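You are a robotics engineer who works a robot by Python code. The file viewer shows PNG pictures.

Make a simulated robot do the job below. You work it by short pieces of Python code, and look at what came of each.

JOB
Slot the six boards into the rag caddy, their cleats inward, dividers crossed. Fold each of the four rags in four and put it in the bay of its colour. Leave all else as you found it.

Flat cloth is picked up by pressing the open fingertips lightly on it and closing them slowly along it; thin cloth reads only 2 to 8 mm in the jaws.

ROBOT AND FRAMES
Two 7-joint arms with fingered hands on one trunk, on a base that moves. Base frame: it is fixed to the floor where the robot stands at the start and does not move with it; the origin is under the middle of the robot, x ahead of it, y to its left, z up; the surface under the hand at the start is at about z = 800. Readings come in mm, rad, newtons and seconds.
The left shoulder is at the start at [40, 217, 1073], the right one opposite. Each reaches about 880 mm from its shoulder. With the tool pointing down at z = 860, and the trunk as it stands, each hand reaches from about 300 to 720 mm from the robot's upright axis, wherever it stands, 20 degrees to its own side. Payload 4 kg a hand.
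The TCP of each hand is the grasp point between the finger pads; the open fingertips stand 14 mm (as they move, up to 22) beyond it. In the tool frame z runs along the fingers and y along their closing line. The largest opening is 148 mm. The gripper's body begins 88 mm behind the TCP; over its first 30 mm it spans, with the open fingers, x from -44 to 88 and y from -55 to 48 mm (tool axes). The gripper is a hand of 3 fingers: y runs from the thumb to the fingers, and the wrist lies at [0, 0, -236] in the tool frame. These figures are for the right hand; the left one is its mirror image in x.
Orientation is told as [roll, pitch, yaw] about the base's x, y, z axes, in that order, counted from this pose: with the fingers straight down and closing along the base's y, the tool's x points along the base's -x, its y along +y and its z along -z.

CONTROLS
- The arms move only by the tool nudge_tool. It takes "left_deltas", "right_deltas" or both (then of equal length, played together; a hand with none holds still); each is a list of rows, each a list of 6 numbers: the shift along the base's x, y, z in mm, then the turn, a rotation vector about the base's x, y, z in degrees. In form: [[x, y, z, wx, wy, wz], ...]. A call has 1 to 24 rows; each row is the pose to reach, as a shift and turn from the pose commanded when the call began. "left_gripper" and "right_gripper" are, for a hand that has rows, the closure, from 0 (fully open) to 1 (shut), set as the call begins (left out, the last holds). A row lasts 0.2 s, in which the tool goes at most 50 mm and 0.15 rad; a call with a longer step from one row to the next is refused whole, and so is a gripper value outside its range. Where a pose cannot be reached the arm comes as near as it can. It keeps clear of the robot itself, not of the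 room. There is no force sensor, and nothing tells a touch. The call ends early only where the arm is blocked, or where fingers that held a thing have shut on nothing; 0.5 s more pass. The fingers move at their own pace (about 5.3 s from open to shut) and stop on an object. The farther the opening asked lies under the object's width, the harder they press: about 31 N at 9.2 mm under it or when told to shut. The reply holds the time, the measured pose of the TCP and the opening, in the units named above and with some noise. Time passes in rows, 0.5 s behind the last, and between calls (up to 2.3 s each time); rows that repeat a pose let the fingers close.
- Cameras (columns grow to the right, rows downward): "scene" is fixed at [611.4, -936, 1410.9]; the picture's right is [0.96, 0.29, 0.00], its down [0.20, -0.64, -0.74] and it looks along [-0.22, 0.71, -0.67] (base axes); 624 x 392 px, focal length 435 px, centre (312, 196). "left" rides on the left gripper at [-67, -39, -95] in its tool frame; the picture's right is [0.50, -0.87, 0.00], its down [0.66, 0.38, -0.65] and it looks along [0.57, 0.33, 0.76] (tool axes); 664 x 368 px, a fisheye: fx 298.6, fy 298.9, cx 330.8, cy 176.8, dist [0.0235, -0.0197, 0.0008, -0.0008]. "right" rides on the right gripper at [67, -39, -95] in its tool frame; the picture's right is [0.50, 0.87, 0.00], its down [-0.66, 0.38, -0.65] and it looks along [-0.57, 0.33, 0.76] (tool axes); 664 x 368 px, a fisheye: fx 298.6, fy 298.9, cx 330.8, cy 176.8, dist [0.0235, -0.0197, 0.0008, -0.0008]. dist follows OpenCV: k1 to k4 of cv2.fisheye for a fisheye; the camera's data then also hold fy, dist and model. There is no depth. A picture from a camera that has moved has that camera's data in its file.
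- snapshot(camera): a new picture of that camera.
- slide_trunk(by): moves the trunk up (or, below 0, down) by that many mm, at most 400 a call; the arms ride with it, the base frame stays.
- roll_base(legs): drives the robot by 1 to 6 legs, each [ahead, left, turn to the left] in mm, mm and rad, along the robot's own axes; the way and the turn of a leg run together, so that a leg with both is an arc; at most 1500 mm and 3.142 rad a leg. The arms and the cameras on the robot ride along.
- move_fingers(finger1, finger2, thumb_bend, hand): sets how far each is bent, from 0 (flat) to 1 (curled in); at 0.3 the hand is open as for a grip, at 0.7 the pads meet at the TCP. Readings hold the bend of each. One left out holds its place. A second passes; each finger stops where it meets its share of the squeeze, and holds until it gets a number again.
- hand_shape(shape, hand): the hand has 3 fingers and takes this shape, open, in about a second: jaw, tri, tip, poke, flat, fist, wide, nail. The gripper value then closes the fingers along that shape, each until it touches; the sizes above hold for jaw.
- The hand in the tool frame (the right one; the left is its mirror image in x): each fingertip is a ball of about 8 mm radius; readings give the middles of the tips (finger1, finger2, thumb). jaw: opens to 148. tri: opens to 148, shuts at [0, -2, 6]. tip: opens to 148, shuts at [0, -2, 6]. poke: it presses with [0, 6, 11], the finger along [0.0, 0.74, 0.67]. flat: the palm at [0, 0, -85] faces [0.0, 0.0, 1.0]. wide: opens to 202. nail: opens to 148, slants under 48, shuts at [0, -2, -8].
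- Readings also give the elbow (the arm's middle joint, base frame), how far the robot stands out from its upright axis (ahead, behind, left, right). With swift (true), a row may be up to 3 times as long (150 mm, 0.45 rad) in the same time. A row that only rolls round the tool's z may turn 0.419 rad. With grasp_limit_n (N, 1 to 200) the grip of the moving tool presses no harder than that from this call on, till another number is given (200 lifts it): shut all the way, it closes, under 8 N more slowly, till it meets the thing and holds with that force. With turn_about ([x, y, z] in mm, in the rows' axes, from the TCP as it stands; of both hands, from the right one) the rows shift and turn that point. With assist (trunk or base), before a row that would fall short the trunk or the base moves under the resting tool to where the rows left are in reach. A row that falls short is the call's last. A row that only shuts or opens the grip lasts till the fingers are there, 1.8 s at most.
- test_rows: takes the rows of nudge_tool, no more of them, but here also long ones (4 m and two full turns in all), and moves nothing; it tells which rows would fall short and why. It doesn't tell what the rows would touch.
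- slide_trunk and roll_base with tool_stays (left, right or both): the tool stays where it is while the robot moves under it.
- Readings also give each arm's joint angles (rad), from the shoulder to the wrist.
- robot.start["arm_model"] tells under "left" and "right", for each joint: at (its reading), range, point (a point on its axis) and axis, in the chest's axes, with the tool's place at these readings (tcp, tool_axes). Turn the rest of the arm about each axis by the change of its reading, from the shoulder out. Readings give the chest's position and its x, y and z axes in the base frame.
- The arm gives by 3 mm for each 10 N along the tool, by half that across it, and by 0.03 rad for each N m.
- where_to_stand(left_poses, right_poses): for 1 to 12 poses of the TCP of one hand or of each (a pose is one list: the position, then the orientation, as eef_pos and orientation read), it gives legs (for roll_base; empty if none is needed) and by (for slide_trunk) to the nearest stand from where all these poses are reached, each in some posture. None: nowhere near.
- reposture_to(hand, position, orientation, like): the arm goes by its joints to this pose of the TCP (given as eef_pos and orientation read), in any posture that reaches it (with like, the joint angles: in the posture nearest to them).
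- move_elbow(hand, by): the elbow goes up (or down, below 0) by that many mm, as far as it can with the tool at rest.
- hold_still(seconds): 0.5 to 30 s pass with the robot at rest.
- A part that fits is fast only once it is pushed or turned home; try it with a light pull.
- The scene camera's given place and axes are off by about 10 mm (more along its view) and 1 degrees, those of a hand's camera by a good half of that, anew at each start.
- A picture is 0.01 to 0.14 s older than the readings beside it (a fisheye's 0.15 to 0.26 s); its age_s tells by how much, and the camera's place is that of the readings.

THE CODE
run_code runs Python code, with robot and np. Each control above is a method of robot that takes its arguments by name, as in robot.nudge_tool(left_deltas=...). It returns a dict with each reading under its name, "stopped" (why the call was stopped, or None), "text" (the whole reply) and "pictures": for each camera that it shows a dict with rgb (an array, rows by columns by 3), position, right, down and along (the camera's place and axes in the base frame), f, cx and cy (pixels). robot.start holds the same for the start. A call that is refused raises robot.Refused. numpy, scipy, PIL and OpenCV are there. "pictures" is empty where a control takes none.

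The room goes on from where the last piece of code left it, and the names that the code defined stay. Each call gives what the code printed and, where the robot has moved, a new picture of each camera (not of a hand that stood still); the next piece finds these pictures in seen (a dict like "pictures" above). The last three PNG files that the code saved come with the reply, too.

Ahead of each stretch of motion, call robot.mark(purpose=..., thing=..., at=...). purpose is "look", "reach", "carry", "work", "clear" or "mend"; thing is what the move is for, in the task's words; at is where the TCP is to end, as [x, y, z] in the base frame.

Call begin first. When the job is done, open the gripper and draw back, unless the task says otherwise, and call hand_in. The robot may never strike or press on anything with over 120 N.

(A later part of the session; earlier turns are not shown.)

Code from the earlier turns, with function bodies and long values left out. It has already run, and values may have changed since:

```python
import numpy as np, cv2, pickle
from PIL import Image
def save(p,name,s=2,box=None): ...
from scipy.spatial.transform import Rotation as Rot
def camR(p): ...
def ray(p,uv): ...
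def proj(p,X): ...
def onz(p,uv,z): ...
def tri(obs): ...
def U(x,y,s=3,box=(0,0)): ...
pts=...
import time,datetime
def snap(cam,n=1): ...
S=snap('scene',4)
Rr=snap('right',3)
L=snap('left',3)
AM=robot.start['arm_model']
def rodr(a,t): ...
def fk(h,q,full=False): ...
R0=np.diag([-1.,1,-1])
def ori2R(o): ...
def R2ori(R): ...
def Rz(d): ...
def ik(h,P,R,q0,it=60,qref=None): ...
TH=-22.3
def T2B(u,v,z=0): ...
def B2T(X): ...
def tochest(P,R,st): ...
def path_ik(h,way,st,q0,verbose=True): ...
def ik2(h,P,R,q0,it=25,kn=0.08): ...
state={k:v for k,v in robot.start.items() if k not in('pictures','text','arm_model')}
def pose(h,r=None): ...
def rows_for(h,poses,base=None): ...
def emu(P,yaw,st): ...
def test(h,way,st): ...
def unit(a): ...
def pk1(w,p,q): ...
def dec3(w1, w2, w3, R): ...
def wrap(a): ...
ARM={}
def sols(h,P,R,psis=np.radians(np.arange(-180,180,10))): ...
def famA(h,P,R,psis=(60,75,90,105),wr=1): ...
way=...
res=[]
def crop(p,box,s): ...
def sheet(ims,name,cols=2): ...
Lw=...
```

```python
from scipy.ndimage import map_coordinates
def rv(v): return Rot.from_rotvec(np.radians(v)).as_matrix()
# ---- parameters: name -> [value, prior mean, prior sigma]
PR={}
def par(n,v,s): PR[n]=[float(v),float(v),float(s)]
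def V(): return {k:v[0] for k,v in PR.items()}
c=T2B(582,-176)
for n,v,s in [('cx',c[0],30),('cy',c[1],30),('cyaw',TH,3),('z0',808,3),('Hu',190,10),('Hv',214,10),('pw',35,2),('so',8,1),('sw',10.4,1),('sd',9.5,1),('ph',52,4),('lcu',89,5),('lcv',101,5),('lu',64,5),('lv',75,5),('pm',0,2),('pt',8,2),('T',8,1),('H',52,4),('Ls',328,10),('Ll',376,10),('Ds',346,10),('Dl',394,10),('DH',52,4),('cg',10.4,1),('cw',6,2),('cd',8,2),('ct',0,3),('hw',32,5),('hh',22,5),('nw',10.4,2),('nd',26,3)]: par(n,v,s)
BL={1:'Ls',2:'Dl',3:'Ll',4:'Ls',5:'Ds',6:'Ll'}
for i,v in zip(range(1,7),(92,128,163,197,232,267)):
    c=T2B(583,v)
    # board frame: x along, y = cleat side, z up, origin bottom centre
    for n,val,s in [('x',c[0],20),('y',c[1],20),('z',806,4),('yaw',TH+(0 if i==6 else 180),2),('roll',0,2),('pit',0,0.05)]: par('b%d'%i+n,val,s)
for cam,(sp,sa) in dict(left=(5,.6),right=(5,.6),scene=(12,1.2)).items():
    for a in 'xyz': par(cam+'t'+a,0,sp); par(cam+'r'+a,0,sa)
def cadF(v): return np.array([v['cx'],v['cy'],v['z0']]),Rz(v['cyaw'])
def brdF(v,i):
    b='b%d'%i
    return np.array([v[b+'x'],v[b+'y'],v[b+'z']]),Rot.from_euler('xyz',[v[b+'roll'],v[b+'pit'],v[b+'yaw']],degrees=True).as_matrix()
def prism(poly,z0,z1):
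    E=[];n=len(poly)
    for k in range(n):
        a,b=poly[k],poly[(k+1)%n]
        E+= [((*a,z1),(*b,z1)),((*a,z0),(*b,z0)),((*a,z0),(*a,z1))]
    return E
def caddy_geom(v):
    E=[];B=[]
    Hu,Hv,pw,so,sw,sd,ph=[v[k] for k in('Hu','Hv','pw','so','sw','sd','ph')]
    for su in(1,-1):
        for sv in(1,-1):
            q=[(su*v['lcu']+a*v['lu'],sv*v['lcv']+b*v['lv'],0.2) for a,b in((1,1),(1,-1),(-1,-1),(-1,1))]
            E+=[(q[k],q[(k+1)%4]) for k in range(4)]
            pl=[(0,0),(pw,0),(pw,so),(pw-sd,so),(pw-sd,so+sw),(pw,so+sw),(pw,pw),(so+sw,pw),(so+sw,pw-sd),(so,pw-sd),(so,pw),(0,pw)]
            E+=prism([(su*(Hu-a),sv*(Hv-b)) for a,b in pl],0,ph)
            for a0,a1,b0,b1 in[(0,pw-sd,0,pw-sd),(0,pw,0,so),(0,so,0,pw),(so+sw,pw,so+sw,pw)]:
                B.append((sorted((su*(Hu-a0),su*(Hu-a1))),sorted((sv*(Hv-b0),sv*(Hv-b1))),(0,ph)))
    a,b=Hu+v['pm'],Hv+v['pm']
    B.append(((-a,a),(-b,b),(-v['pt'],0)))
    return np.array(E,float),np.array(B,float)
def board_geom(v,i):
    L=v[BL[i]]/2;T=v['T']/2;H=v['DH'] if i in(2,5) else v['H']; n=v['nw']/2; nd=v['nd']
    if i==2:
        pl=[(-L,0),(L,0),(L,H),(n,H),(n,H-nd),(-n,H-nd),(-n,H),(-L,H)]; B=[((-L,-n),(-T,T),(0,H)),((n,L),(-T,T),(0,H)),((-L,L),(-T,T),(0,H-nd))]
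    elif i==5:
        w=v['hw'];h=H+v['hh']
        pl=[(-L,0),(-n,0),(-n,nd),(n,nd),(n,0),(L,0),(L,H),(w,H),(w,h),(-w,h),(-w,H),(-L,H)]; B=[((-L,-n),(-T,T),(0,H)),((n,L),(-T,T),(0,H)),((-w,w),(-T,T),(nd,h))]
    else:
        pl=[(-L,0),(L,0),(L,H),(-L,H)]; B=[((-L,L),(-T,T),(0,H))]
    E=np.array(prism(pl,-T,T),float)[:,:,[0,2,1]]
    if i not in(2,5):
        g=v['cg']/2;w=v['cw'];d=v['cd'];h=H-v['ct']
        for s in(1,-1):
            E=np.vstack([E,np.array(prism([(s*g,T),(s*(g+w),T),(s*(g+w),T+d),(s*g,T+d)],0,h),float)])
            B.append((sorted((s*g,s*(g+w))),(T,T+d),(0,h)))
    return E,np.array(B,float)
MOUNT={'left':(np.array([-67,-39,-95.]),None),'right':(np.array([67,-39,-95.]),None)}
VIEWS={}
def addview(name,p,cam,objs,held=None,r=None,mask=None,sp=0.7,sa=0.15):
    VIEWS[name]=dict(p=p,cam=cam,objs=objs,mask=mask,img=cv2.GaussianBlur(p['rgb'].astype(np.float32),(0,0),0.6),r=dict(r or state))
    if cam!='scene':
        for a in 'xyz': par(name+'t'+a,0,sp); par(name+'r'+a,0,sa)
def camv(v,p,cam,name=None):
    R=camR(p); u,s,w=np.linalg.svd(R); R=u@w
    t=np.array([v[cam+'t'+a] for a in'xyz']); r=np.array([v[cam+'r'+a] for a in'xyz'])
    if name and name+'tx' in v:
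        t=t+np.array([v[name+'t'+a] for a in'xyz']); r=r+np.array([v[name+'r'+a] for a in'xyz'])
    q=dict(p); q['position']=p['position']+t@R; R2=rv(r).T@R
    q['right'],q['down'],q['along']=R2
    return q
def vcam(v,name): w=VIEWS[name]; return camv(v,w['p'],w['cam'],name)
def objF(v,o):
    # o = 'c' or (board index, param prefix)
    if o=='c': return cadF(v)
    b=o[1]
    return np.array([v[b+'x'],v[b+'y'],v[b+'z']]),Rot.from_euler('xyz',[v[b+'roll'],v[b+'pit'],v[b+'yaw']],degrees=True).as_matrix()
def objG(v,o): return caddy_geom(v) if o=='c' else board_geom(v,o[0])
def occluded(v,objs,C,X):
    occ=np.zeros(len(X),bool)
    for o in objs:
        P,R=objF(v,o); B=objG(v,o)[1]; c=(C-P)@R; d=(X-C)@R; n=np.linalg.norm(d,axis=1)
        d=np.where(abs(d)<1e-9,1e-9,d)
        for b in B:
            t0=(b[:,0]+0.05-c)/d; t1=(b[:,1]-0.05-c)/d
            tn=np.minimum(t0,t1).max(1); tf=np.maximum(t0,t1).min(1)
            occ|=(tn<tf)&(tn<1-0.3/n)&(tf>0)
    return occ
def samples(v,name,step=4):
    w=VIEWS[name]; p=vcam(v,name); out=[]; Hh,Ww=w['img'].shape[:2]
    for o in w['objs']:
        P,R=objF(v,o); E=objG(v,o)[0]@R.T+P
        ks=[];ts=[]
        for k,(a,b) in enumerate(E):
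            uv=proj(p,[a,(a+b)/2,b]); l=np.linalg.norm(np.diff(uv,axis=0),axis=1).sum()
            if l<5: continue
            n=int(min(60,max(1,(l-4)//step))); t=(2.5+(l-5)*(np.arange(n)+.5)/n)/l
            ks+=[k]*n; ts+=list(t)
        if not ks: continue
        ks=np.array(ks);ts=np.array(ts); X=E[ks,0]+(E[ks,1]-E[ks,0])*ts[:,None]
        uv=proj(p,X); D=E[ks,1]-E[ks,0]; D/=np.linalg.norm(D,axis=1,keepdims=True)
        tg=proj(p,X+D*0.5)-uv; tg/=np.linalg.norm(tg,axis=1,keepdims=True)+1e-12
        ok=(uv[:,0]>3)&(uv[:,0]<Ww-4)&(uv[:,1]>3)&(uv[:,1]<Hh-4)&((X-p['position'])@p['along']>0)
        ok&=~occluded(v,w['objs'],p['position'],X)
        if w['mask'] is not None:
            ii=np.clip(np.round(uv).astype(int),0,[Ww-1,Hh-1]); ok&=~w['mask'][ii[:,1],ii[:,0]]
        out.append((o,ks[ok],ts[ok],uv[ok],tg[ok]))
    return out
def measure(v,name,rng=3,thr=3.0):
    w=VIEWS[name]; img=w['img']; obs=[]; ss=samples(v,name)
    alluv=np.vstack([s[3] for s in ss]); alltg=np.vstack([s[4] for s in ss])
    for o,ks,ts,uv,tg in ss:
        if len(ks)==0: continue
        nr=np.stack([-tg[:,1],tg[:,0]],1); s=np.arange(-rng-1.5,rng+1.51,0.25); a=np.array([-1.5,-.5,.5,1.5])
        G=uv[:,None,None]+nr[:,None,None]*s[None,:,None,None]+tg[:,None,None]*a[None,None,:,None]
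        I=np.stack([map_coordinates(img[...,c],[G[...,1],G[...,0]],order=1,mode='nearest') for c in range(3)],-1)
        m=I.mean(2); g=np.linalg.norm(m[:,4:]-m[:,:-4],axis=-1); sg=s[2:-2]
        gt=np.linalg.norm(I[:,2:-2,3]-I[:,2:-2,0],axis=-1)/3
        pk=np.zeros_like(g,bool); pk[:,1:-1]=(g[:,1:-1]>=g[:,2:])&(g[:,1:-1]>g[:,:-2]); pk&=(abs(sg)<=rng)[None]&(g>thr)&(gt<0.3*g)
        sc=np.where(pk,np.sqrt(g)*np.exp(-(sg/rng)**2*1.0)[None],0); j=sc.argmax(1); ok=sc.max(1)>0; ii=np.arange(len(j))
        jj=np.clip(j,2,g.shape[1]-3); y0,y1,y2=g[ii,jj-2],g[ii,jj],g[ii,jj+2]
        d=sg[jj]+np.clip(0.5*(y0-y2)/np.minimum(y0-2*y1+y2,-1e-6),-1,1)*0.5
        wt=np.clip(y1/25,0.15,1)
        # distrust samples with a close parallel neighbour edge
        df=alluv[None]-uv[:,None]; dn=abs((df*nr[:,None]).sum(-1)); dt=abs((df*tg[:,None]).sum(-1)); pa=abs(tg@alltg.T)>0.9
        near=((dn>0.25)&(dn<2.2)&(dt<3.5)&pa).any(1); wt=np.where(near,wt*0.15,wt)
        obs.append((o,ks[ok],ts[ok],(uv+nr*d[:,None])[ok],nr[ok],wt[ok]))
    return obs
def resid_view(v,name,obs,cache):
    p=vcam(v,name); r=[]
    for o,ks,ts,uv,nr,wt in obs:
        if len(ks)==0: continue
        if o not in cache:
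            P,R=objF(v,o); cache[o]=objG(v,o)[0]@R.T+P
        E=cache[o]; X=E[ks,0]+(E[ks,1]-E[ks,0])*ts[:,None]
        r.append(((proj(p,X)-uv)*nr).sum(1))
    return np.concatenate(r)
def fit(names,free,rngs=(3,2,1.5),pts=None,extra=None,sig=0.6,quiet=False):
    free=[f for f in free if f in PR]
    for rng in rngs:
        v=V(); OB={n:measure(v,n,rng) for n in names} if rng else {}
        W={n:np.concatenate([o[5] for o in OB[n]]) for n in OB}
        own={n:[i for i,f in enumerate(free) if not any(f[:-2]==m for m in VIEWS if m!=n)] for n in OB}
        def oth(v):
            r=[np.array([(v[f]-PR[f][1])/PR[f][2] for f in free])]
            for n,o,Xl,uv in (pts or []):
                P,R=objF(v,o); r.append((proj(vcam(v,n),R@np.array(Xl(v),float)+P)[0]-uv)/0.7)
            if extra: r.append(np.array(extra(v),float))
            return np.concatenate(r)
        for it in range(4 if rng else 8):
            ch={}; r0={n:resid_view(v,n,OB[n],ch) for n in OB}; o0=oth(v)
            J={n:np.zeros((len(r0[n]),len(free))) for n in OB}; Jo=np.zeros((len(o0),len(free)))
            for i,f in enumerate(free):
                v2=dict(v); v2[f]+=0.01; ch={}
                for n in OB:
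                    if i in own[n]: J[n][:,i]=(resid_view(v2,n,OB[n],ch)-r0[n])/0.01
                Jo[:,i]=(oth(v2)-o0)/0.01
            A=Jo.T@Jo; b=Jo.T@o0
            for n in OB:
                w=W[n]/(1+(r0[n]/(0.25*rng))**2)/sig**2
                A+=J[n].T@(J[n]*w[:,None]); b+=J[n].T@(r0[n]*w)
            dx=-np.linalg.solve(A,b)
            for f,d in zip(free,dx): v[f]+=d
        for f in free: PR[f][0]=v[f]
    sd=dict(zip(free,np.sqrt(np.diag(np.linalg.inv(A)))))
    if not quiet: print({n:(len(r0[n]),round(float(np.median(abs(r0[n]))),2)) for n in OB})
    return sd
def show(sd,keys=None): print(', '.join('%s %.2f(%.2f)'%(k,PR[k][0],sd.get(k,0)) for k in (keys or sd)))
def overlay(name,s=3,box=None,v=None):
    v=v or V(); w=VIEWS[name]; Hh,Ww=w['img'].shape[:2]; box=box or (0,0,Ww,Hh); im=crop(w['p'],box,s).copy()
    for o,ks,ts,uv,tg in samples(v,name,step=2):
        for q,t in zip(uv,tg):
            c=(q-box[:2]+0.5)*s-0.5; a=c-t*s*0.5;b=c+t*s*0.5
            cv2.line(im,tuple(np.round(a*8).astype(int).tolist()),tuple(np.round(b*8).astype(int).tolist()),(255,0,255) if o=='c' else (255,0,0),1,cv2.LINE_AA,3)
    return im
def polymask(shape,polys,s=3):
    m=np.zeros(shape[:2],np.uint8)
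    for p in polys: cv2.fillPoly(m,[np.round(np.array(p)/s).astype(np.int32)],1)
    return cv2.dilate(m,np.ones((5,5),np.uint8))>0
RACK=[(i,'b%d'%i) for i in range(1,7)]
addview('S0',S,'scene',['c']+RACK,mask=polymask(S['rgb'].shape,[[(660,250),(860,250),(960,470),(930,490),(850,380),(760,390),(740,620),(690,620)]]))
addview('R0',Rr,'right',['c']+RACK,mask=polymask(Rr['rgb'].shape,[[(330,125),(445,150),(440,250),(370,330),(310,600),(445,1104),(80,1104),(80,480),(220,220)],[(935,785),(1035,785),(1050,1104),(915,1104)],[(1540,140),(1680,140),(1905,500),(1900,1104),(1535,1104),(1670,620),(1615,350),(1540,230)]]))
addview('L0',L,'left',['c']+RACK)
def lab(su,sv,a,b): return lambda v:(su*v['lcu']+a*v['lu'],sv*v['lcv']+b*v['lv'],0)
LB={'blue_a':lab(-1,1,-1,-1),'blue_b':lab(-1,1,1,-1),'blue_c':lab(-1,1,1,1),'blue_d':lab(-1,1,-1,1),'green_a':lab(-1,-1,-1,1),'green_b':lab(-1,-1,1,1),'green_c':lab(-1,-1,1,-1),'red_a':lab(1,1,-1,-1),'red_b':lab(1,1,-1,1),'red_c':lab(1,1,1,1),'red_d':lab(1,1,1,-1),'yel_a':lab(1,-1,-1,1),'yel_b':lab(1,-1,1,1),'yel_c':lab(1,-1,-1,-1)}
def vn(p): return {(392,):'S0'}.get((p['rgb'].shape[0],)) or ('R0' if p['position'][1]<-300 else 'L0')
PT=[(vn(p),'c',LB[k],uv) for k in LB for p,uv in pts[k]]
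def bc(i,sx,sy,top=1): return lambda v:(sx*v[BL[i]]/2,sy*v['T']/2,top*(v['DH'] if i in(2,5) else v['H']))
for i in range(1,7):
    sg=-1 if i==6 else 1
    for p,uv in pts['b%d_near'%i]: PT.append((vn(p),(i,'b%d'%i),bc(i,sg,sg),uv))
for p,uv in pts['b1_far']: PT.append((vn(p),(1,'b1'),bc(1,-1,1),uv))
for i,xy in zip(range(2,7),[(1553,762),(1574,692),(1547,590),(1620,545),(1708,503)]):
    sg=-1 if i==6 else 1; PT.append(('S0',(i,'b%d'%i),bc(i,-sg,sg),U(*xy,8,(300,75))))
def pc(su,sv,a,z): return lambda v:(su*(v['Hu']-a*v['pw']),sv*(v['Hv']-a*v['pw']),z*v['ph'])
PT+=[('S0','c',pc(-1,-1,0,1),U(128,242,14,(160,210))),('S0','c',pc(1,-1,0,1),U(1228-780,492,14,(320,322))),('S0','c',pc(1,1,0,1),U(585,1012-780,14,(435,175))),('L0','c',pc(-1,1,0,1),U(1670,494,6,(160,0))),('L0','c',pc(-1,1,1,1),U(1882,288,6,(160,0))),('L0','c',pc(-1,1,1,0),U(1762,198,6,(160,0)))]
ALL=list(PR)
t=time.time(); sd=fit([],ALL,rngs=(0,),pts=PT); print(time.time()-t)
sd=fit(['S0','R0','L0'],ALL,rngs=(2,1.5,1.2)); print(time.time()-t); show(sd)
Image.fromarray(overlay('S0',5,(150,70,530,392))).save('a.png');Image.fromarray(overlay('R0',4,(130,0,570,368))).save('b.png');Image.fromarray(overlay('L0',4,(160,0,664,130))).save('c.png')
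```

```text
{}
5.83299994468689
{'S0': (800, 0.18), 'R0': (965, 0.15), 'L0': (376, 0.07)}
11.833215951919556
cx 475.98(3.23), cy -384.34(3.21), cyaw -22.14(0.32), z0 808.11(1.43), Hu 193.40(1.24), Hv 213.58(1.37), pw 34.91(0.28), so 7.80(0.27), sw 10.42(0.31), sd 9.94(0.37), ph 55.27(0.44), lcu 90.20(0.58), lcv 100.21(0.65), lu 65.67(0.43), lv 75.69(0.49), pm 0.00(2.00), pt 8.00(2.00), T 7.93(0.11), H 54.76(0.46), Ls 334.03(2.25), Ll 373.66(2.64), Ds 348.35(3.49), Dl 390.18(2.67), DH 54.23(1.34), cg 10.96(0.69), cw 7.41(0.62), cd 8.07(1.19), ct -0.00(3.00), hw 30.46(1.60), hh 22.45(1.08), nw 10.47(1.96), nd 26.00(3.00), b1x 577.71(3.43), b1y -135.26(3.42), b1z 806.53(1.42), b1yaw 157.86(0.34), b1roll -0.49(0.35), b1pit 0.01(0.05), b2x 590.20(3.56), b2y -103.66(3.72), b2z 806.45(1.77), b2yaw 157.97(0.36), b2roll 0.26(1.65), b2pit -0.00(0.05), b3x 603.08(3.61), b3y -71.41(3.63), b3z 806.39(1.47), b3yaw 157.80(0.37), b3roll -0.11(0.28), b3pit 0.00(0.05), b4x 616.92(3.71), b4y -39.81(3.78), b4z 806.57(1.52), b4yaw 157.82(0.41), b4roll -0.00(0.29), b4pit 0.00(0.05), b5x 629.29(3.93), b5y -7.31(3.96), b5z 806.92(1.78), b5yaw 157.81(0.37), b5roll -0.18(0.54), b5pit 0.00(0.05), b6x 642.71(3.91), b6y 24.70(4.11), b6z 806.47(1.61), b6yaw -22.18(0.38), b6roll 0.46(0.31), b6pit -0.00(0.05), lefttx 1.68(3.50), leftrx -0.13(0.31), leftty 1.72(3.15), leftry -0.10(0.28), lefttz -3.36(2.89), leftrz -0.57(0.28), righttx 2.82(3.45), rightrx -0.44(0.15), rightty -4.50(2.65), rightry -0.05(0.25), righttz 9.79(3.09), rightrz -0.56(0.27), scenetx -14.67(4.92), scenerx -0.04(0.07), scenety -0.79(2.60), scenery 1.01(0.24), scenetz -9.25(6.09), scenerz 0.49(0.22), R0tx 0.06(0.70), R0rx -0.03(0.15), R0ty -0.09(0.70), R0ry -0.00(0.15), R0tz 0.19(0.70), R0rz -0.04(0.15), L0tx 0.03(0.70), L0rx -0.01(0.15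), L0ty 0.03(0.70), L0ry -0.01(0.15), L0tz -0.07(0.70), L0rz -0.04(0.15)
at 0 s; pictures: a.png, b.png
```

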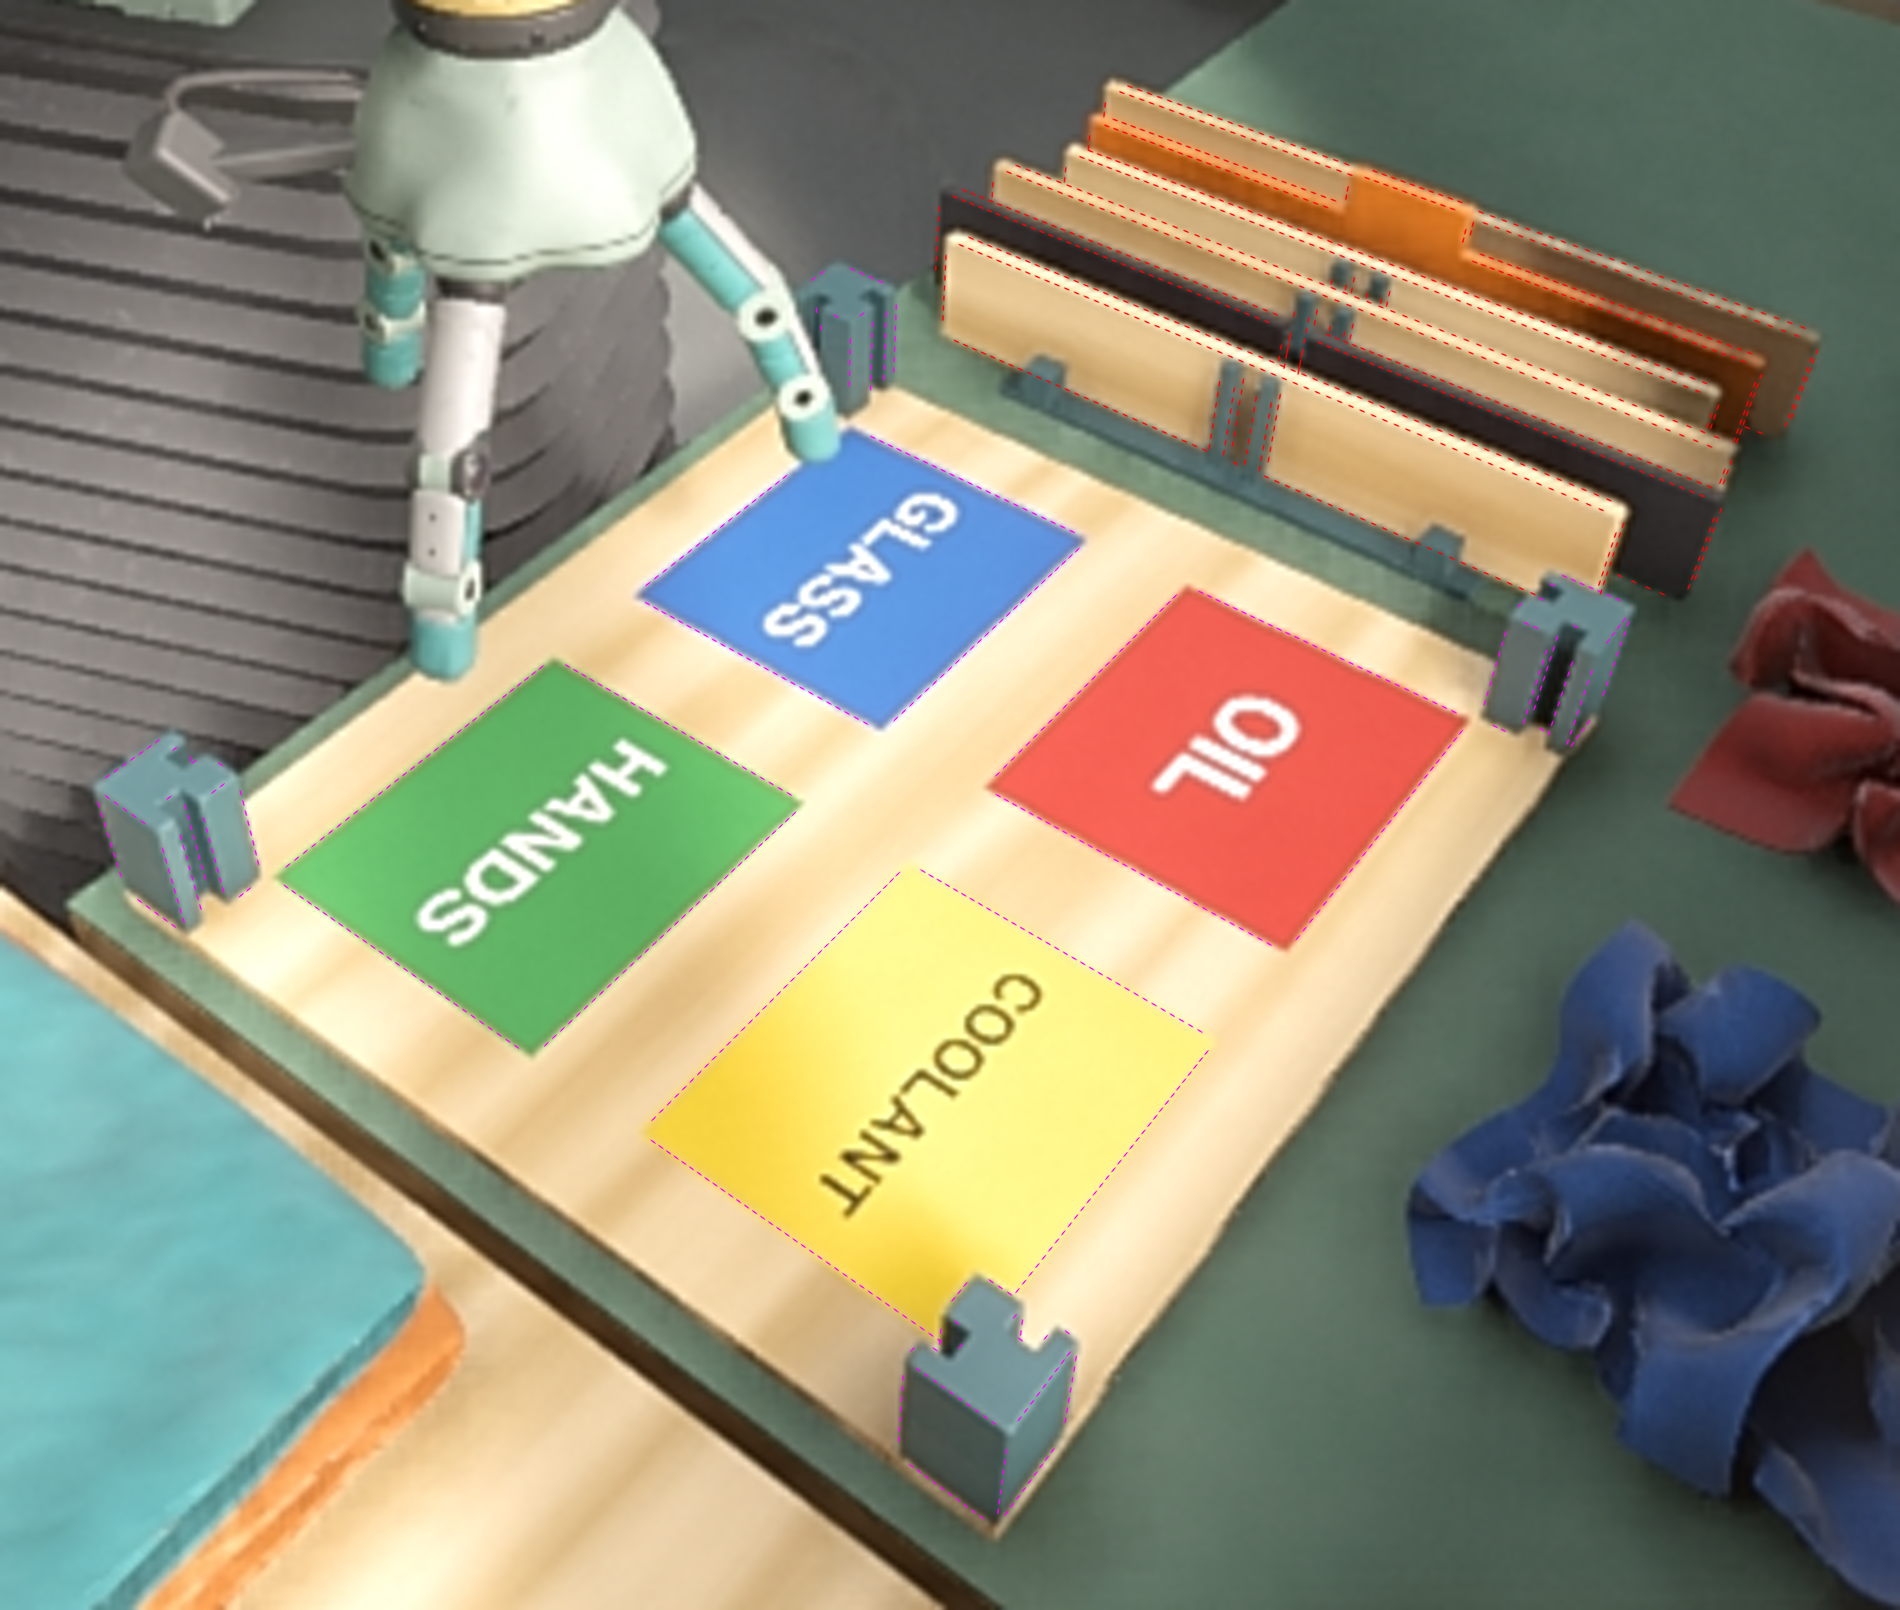

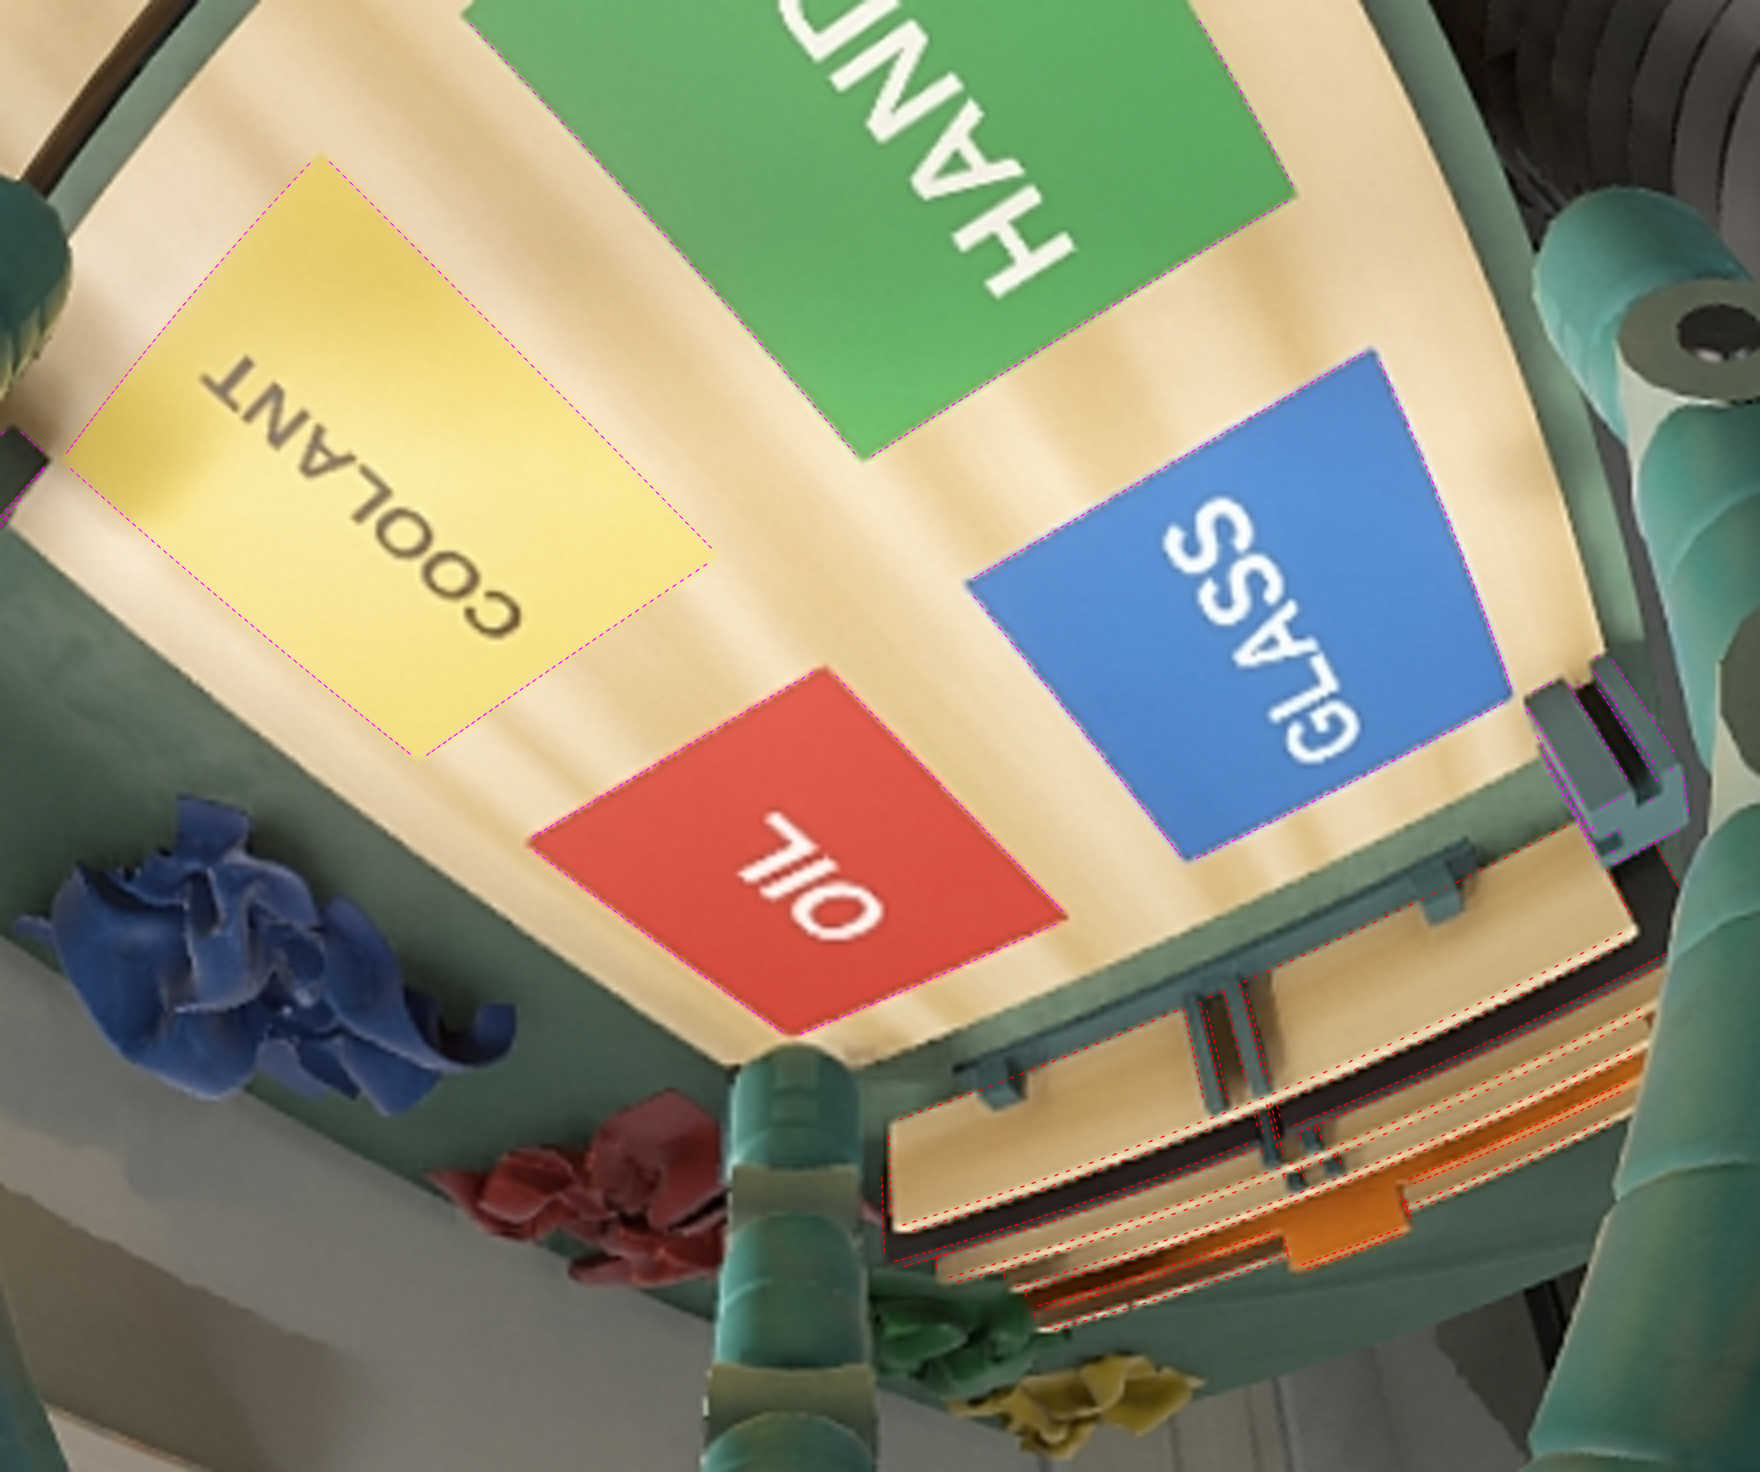

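```python
TH=-22.15
print(B2T([PR['cx'][0],PR['cy'][0],0]),[B2T([PR['b%dx'%i][0],PR['b%dy'%i][0],0])[:2] for i in range(1,7)])
way=[('b1',586,93,0),('b6',586,265,180),('b6b',586,230,0),('Lw',586,24,0),('near',406,-176,90),('far',766,-176,-90),('Rw',586,-376,180),('c',586,-176,90)]
res=[]
for u0 in (92,):
  for v0 in range(-190,-70,15):
    for hd in range(-24,-8,3):
      for cz in (1130,1170,1210):
        b=T2B(u0,v0); st=(b[0],b[1],TH+hd,cz); ms=[]
        for nm,u,v,y in way:
            mm=9
            for z in (850,925):
                s=famA('left',*tochest(T2B(u,v,z),Rz(TH+y)@R0,st),psis=(68,75,82,90,98))
                mm=min(mm,-1 if s is None else min(s[2],3.0-abs(s[1][6]),s[1][3]-0.35))
            ms.append(mm)
            if mm<0: break
        res.append((round(min(ms),2),u0,v0,hd,cz,np.round(ms,2).tolist()))
res.sort(key=lambda r:-r[0])
for r in res[:12]: print(r)
```

```text
[ 585.8 -176.5    0. ] [array([586.1,  92.5]), array([585.7, 126.5]), array([585.5, 161.2]), array([586.4, 195.7]), array([585.6, 230.5]), array([586. , 265.2])]
(np.float64(0.06), 92, -130, -15, 1210, [0.5, 0.61, 0.62, 0.51, 0.23, 0.06, 0.2, 0.69])
(np.float64(0.05), 92, -145, -15, 1170, [0.49, 0.5, 0.64, 0.49, 0.18, 0.05, 0.28, 0.73])
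(np.float64(0.03), 92, -190, -12, 1210, [0.57, 0.73, 0.73, 0.54, 0.12, 0.03, 0.34, 0.67])
(np.float64(0.03), 92, -130, -15, 1170, [0.49, 0.5, 0.61, 0.5, 0.22, 0.03, 0.22, 0.73])
(np.float64(0.03), 92, -85, -18, 1170, [0.45, 0.5, 0.52, 0.48, 0.31, 0.03, 0.11, 0.75])
(np.float64(0.01), 92, -190, -12, 1170, [0.56, 0.5, 0.67, 0.53, 0.11, 0.01, 0.35, 0.71])
(np.float64(0.01), 92, -175, -12, 1210, [0.56, 0.73, 0.74, 0.54, 0.16, 0.01, 0.29, 0.68])
(np.float64(0.01), 92, -160, -12, 1210, [0.55, 0.73, 0.71, 0.54, 0.19, 0.01, 0.24, 0.69])
(np.float64(-0.0), 92, -175, -12, 1170, [0.55, 0.67, 0.66, 0.53, 0.14, -0.0])
(np.float64(0.0), 92, -115, -15, 1170, [0.49, 0.5, 0.59, 0.51, 0.26, 0.0, 0.16, 0.74])
(np.float64(-0.02), 92, -160, -12, 1170, [0.54, 0.67, 0.66, 0.53, 0.18, -0.02])
(np.float64(-0.04), 92, -190, -12, 1130, [0.56, 0.61, 0.69, 0.53, 0.11, -0.04])
at 0 s; pictures: none, as the robot has not moved
```

```python
for (u0,v0,hd,cz) in [(92,-140,-15,1170),(92,-130,-18,1170),(92,-120,-21,1170),(92,-120,-18,1130)]:
    b=T2B(u0,v0); st=(b[0],b[1],TH+hd,cz); print(u0,v0,hd,cz)
    for nm,u,v,y in way:
        for z in (850,925):
            ss=[(ps,np.round(q,2).tolist()) for ps,q,mg in sols('left',*tochest(T2B(u,v,z),Rz(TH+y)@R0,st),np.radians([70,85,100])) if q[0]>0.5 and q[2]<0 and q[5]>0]
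            if nm in('far','near','b6','Rw'): print('  ',nm,z,ss)
```

```text
92 -140 -15 1170
   b6 850 [(70, [2.14, 1.4, -2.52, 1.79, -1.96, 1.39, 1.77]), (85, [0.87, 1.45, -1.06, 1.79, -2.2, 1.68, 1.65])]
   b6 925 [(85, [2.07, 1.48, -2.15, 1.82, -2.11, 1.79, 1.6]), (100, [0.56, 1.41, -0.46, 1.82, -2.4, 2.12, 1.42])]
   near 850 [(70, [1.67, 0.27, -2.02, 2.28, -2.18, 1.41, 1.89]), (85, [1.47, 0.33, -1.8, 2.28, -2.34, 1.73, 1.7]), (100, [1.25, 0.36, -1.56, 2.28, -2.57, 2.08, 1.46])]
   near 925 [(70, [1.83, 0.3, -1.9, 2.32, -1.96, 1.45, 1.82]), (85, [1.62, 0.34, -1.67, 2.32, -2.14, 1.79, 1.68]), (100, [1.4, 0.34, -1.43, 2.32, -2.38, 2.16, 1.48])]
   far 850 [(70, [1.53, 0.13, -1.94, 0.64, -1.76, 1.58, -2.87]), (85, [1.46, 0.15, -1.68, 0.64, -2.05, 1.7, -2.9]), (100, [1.39, 0.15, -1.41, 0.64, -2.35, 1.82, -2.97])]
   far 925 [(70, [1.66, 0.16, -1.92, 0.71, -1.77, 1.71, -2.89]), (85, [1.58, 0.18, -1.66, 0.71, -2.08, 1.84, -2.93]), (100, [1.5, 0.18, -1.4, 0.71, -2.39, 1.99, -3.01])]
   Rw 850 [(70, [1.58, -0.17, -1.95, 0.98, -1.79, 1.5, 2.52]), (85, [1.47, -0.15, -1.72, 0.98, -2.08, 1.68, 2.46]), (100, [1.36, -0.14, -1.5, 0.98, -2.39, 1.87, 2.36])]
   Rw 925 [(70, [1.7, -0.15, -1.88, 1.03, -1.78, 1.63, 2.47]), (85, [1.59, -0.13, -1.66, 1.03, -2.08, 1.82, 2.42]), (100, [1.48, -0.13, -1.43, 1.03, -2.4, 2.03, 2.3])]
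92 -130 -18 1170
   b6 850 []
   b6 925 []
   near 850 [(70, [1.67, 0.29, -2.02, 2.29, -2.18, 1.41, 1.94]), (85, [1.47, 0.36, -1.8, 2.29, -2.35, 1.73, 1.75]), (100, [1.25, 0.38, -1.55, 2.29, -2.57, 2.09, 1.5])]
   near 925 [(70, [1.84, 0.32, -1.9, 2.33, -1.97, 1.45, 1.87]), (85, [1.62, 0.36, -1.67, 2.33, -2.14, 1.79, 1.73]), (100, [1.4, 0.36, -1.43, 2.33, -2.38, 2.16, 1.52])]
   far 850 [(70, [1.54, 0.21, -1.94, 0.74, -1.76, 1.56, -2.79]), (85, [1.46, 0.23, -1.67, 0.74, -2.06, 1.69, -2.83]), (100, [1.38, 0.23, -1.41, 0.74, -2.36, 1.84, -2.91])]
   far 925 [(70, [1.67, 0.24, -1.93, 0.8, -1.77, 1.69, -2.82]), (85, [1.58, 0.26, -1.66, 0.8, -2.08, 1.84, -2.87]), (100, [1.49, 0.25, -1.39, 0.8, -2.4, 2.0, -2.95])]
   Rw 850 [(70, [1.58, -0.13, -1.95, 1.01, -1.79, 1.5, 2.55]), (85, [1.47, -0.1, -1.72, 1.01, -2.09, 1.68, 2.49]), (100, [1.36, -0.1, -1.49, 1.01, -2.39, 1.87, 2.39])]
   Rw 925 [(70, [1.7, -0.11, -1.88, 1.06, -1.78, 1.63, 2.51]), (85, [1.59, -0.08, -1.66, 1.06, -2.08, 1.82, 2.45]), (100, [1.47, -0.09, -1.43, 1.06, -2.41, 2.03, 2.34])]
92 -120 -21 1170
   b6 850 []
   b6 925 [(85, [0.9, 1.65, -0.98, 1.92, -2.11, 1.79, 1.66])]
   near 850 [(70, [1.67, 0.31, -2.03, 2.3, -2.19, 1.41, 1.98]), (85, [1.47, 0.38, -1.8, 2.3, -2.35, 1.74, 1.79]), (100, [1.24, 0.4, -1.55, 2.3, -2.57, 2.09, 1.54])]
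   near 925 [(70, [1.84, 0.34, -1.91, 2.35, -1.97, 1.45, 1.91]), (85, [1.62, 0.38, -1.67, 2.35, -2.15, 1.79, 1.77]), (100, [1.4, 0.38, -1.43, 2.35, -2.38, 2.16, 1.56])]
   far 850 [(70, [1.55, 0.28, -1.94, 0.82, -1.77, 1.54, -2.72]), (85, [1.46, 0.3, -1.67, 0.82, -2.07, 1.69, -2.77]), (100, [1.37, 0.3, -1.4, 0.82, -2.37, 1.85, -2.85])]
   far 925 [(70, [1.68, 0.3, -1.94, 0.87, -1.77, 1.67, -2.76]), (85, [1.59, 0.33, -1.66, 0.87, -2.08, 1.83, -2.81]), (100, [1.48, 0.32, -1.39, 0.87, -2.4, 2.01, -2.9])]
   Rw 850 [(70, [1.58, -0.08, -1.95, 1.04, -1.79, 1.49, 2.59]), (85, [1.47, -0.06, -1.72, 1.04, -2.09, 1.68, 2.53]), (100, [1.36, -0.05, -1.49, 1.04, -2.4, 1.88, 2.42])]
   Rw 925 [(70, [1.71, -0.06, -1.89, 1.08, -1.78, 1.62, 2.54]), (85, [1.59, -0.04, -1.66, 1.08, -2.08, 1.82, 2.48]), (100, [1.47, -0.04, -1.43, 1.08, -2.41, 2.04, 2.37])]
92 -120 -18 1130
   b6 850 [(85, [1.19, 1.54, -1.33, 1.88, -2.16, 1.74, 1.69])]
   b6 925 []
   near 850 [(70, [1.76, 0.28, -1.95, 2.29, -2.06, 1.43, 1.9]), (85, [1.55, 0.33, -1.73, 2.29, -2.23, 1.76, 1.74]), (100, [1.33, 0.34, -1.49, 2.29, -2.47, 2.13, 1.52])]
   near 925 [(70, [1.92, 0.31, -1.83, 2.3, -1.84, 1.48, 1.81]), (85, [1.7, 0.34, -1.6, 2.3, -2.03, 1.81, 1.7]), (100, [1.48, 0.32, -1.37, 2.3, -2.28, 2.19, 1.52])]
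   far 850 [(70, [1.61, 0.2, -1.93, 0.74, -1.77, 1.63, -2.81]), (85, [1.52, 0.21, -1.67, 0.74, -2.07, 1.77, -2.85]), (100, [1.44, 0.21, -1.4, 0.74, -2.38, 1.92, -2.93])]
   far 925 [(70, [1.73, 0.2, -1.92, 0.75, -1.78, 1.78, -2.88]), (85, [1.64, 0.22, -1.66, 0.75, -2.09, 1.92, -2.92]), (100, [1.56, 0.21, -1.39, 0.75, -2.42, 2.08, -3.01])]
   Rw 850 [(70, [1.64, -0.15, -1.91, 0.98, -1.78, 1.58, 2.51]), (85, [1.53, -0.13, -1.69, 0.98, -2.08, 1.76, 2.45]), (100, [1.43, -0.12, -1.46, 0.98, -2.4, 1.95, 2.35])]
   Rw 925 [(70, [1.76, -0.14, -1.85, 0.99, -1.77, 1.72, 2.44]), (85, [1.65, -0.12, -1.62, 0.99, -2.08, 1.91, 2.38]), (100, [1.54, -0.13, -1.4, 0.99, -2.42, 2.11, 2.27])]
at 0 s; pictures: none, as the robot has not moved
```

```python
way=[('b1',631,93,0),('Lw',631,24,0),('b3',541,161,180),('far',766,-131,90),('b4',646,196,0),('Rw',526,-376,180),('b6',636,265,0),('near',406,-226,-90),('b2',631,127,0),('c',586,-131,90),('b5',586,230,0),('c2',586,-176,0)]
res=[]
for u0 in (92,):
  for v0 in range(-190,-50,20):
    for hd in range(-24,-5,3):
      for cz in (1072,):
        b=T2B(u0,v0); st=(b[0],b[1],TH+hd,cz); ms=[]
        for nm,u,v,y in way:
            mm=9
            for z in (852,925):
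                s=famA('left',*tochest(T2B(u,v,z),Rz(TH+y)@R0,st),psis=(75,90))
                mm=min(mm,-1 if s is None else min(s[2],3.0-abs(s[1][6]),s[1][3]-0.35,1.6-s[1][1]))
            ms.append(mm)
            if mm<0: break
        res.append((round(min(ms),2),u0,v0,hd,cz,np.round(ms,2).tolist()))
res.sort(key=lambda r:-r[0])
for r in res[:8]: print(r)
```

```text
(np.float64(0.26), 92, -190, -9, 1072, [0.57, 0.69, 0.26, 0.36, 0.45, 0.31, 0.36, 0.27, 0.51, 0.69, 0.26, 0.73])
(np.float64(0.25), 92, -170, -9, 1072, [0.61, 0.69, 0.3, 0.3, 0.47, 0.25, 0.37, 0.33, 0.54, 0.71, 0.28, 0.74])
(np.float64(0.23), 92, -150, -12, 1072, [0.57, 0.69, 0.26, 0.37, 0.42, 0.25, 0.31, 0.35, 0.5, 0.7, 0.23, 0.73])
(np.float64(0.2), 92, -190, -6, 1072, [0.65, 0.69, 0.34, 0.2, 0.53, 0.24, 0.45, 0.31, 0.59, 0.72, 0.34, 0.74])
(np.float64(0.2), 92, -170, -12, 1072, [0.53, 0.67, 0.22, 0.44, 0.39, 0.31, 0.29, 0.29, 0.46, 0.67, 0.2, 0.72])
(np.float64(0.19), 92, -130, -12, 1072, [0.61, 0.69, 0.3, 0.29, 0.45, 0.19, 0.33, 0.41, 0.54, 0.72, 0.26, 0.74])
(np.float64(0.19), 92, -110, -15, 1072, [0.57, 0.69, 0.27, 0.35, 0.39, 0.19, 0.27, 0.43, 0.5, 0.72, 0.21, 0.74])
(np.float64(0.18), 92, -190, -12, 1072, [0.49, 0.63, 0.18, 0.49, 0.36, 0.37, 0.27, 0.23, 0.43, 0.64, 0.18, 0.71])
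at 0 s; pictures: none, as the robot has not moved
```

```python
LOG=[]
def upd(r):
    global state
    for k,v in r.items():
        if k not in('pictures','text'): state[k]=v
    LOG.append(dict(state))
    if r.get('stopped'): print('STOPPED',r['stopped'])
    return r
def leg_to(x,y,hd):
    x0,y0,h0=state['robot x, y, heading']; th=wrap(np.radians(hd)-h0); d=(np.array([x-x0,y-y0,0])@Rz(np.degrees(h0)))[:2]
    if abs(th)>1e-3:
        M=np.array([[np.sin(th),-(1-np.cos(th))],[1-np.cos(th),np.sin(th)]])/th; d=np.linalg.solve(M,d)
    return [float(d[0]),float(d[1]),float(th)]
b=T2B(90,-170); lg=leg_to(b[0],b[1],TH-10); print(b,lg)
robot.mark(purpose='reach',thing='first wall board',at=[float(x) for x in T2B(631,93,855)])
r=upd(robot.roll_base(legs=[lg])); print(r['text'])
```

```text
[  19.3 -191.4    0. ] [73.04799479865234, -179.37127113256642, -0.5601233545161768]
time: 2.4
left_eef_pos: [383.2, -459.6, 1027.5]
left_orientation: [0.003, 0.002, -0.558]
left_finger_gap: 147.8
left_shape: jaw
left_bend: [0.3, 0.3, 0.3]
left_fingertips: [[-71.0, 41.1, 6.5], [71.3, 40.8, 6.6], [0.2, -82.1, 6.0]]
left_joint angles: [2.012, 0.12, -1.569, 1.492, -1.819, 2.035, -0.859]
left_elbow: [458.0, -189.0, 1230.0]
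right_eef_pos: [105.1, -774.6, 998.1]
right_orientation: [0.003, 0.003, -0.559]
right_finger_gap: 147.8
right_shape: jaw
right_bend: [0.3, 0.3, 0.3]
right_fingertips: [[71.0, 40.3, 6.3], [-70.7, 40.6, 6.1], [-0.5, -82.0, 5.3]]
right_joint angles: [-0.169, 2.285, 0.04, 1.84, -1.342, 1.496, 1.377]
right_elbow: [-146.0, -663.0, 1305.0]
trunk travel left (down, up): [-243.0, 263.0]
robot x, y, heading: [23.8, -184.2, -0.563]
stands out: [550.0, 280.0, 290.0, 570.0]
chest position: [22.9, -192.4, 1072.4]
chest axes: [[0.8481, -0.5298, -0.004], [0.5298, 0.8481, 0.0028], [0.0019, -0.0045, 1.0]]
at 2 s; pictures: scene, right, left
```

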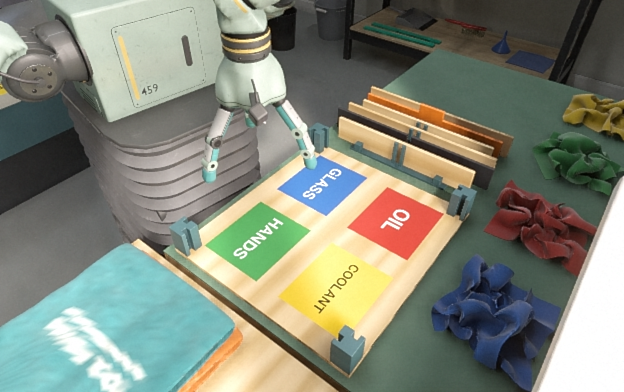

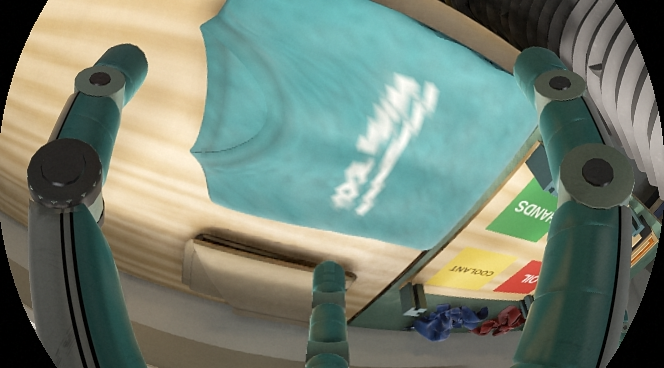

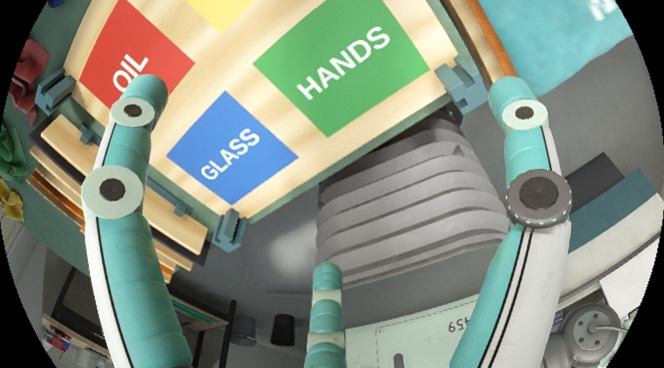

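```python
L1=snap('left',3); R1=snap('right',3); S1=snap('scene',3)
mL=polymask(L['rgb'].shape,[[(400,222),(505,230),(505,320),(460,390),(440,650),(590,1104),(360,1104),(240,570),(330,310)],[(935,785),(1030,785),(1045,1104),(910,1104)],[(1465,240),(1570,225),(1650,320),(1720,560),(1710,720),(1630,1104),(1340,1104),(1450,860),(1530,680),(1510,400)]])
mR=VIEWS['R0']['mask']
addview('L1',L1,'left',['c']+RACK,mask=mL,sp=1.0,sa=0.2); addview('R1',R1,'right',['c']+RACK,mask=mR,sp=1.0,sa=0.2)
ALL=list(PR)
sd=fit(['S0','R0','L0','L1','R1'],[k for k in ALL if k[:-2] in('L1','R1')],rngs=(4,3))
sd=fit(['S0','R0','L0','L1','R1'],ALL,rngs=(2,1.5,1.2)); show(sd)
Image.fromarray(overlay('L1',3)).save('a.png')
def toolcam(h,p,r):
    P,R=pose(h,r); q=camv(V(),p,h); q['position']=(q['position']-P)@R
    for k in('right','down','along'): q[k]=q[k]@R
    return q
q=toolcam('left',L1,state); print(q['position'],np.round(camR(q),3).tolist())
for nm,ang,uvs in[('f',np.arctan2(41,-71),[U(398,330),U(336,568),U(330,338),U(464,338),U(243,578),U(431,578)]),('th',-np.pi/2,[U(1573,338),U(1617,578),U(1506,342),U(1645,342)])]:
    e=np.array([np.cos(ang),np.sin(ang),0]); n=np.array([-e[1],e[0],0]); n*=np.sign(n@q['position'])
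    for w in (8,10):
        d=ray(q,uvs); t=(w-n@q['position'])/(d@n); X=q['position']+d*t[:,None]; print(nm,w,np.c_[X@e,X[:,2]].round(1).tolist())
save(S1,'b.png',8,(190,40,340,200))
```

```text
{'S0': (840, 0.19), 'R0': (1036, 0.16), 'L0': (401, 0.06), 'L1': (742, 0.18), 'R1': (232, 0.16)}
{'S0': (799, 0.18), 'R0': (966, 0.17), 'L0': (381, 0.08), 'L1': (693, 0.15), 'R1': (218, 0.13)}
cx 478.27(2.85), cy -383.63(2.74), cyaw -22.18(0.20), z0 808.39(1.38), Hu 191.61(0.71), Hv 211.85(0.78), pw 34.66(0.19), so 7.79(0.19), sw 10.25(0.22), sd 10.05(0.30), ph 54.85(0.28), lcu 89.35(0.33), lcv 99.43(0.37), lu 65.05(0.25), lv 75.08(0.28), pm 0.00(2.00), pt 8.00(2.00), T 7.92(0.10), H 54.15(0.34), Ls 330.71(1.33), Ll 370.10(1.67), Ds 346.32(3.44), Dl 385.78(1.63), DH 53.69(1.03), cg 10.92(0.70), cw 7.40(0.61), cd 8.33(1.15), ct 0.00(3.00), hw 30.95(1.86), hh 22.30(0.99), nw 10.46(1.97), nd 26.00(3.00), b1x 579.30(3.11), b1y -136.58(2.97), b1z 806.84(1.37), b1yaw 157.79(0.23), b1roll -0.69(0.33), b1pit 0.00(0.05), b2x 591.59(3.20), b2y -105.14(3.15), b2z 806.87(1.60), b2yaw 157.90(0.25), b2roll 0.05(1.09), b2pit -0.00(0.05), b3x 604.63(3.25), b3y -73.53(3.09), b3z 806.93(1.41), b3yaw 157.70(0.26), b3roll -0.13(0.26), b3pit 0.00(0.05), b4x 618.32(3.32), b4y -42.04(3.21), b4z 807.04(1.46), b4yaw 157.76(0.32), b4roll -0.01(0.28), b4pit 0.00(0.05), b5x 631.22(3.58), b5y -10.07(3.34), b5z 807.31(1.63), b5yaw 157.74(0.28), b5roll -0.17(0.46), b5pit 0.00(0.05), b6x 644.04(3.44), b6y 21.61(3.38), b6z 807.30(1.50), b6yaw -22.26(0.27), b6roll 0.45(0.30), b6pit 0.00(0.05), lefttx 2.43(2.82), leftrx -0.20(0.16), leftty -2.52(2.08), leftry -0.05(0.19), lefttz -3.83(2.68), leftrz -0.52(0.19), righttx 2.42(2.57), rightrx -0.44(0.12), rightty -2.83(2.35), rightry -0.10(0.18), righttz 13.92(1.91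), rightrz -0.59(0.19), scenetx -13.03(4.09), scenerx -0.02(0.07), scenety -0.13(2.25), scenery 1.09(0.16), scenetz -2.06(4.37), scenerz 0.49(0.14), R0tx 0.01(0.65), R0rx -0.05(0.12), R0ty -0.21(0.64), R0ry 0.03(0.12), R0tz 0.29(0.64), R0rz 0.04(0.12), L0tx -0.25(0.65), L0rx -0.02(0.13), L0ty 0.15(0.64), L0ry -0.09(0.12), L0tz -0.08(0.65), L0rz -0.05(0.12), L1tx 0.60(0.84), L1rx 0.01(0.16), L1ty -0.41(0.81), L1ry 0.16(0.14), L1tz 0.02(0.83), L1rz 0.04(0.12), R1tx 0.08(0.87), R1rx 0.03(0.13), R1ty 0.31(0.81), R1ry -0.07(0.13), R1tz -0.04(0.82), R1rz -0.14(0.13)
[-70.  -43.3 -94.9] [[0.495, -0.869, 0.008], [0.659, 0.37, -0.655], [0.567, 0.33, 0.755]]
f 8 [[76.4, -19.9], [65.1, -51.0], [82.0, -25.6], [69.4, -16.5], [71.9, -56.1], [57.1, -47.7]]
f 10 [[75.2, -22.2], [64.2, -52.4], [80.7, -27.7], [68.5, -18.9], [70.9, -57.3], [56.5, -49.2]]
th 8 [[77.4, -20.9], [65.7, -51.0], [70.8, -17.1], [83.7, -26.0]]
th 10 [[76.3, -23.3], [65.0, -52.4], [69.9, -19.6], [82.4, -28.3]]
at 2 s; pictures: a.png, b.png
```

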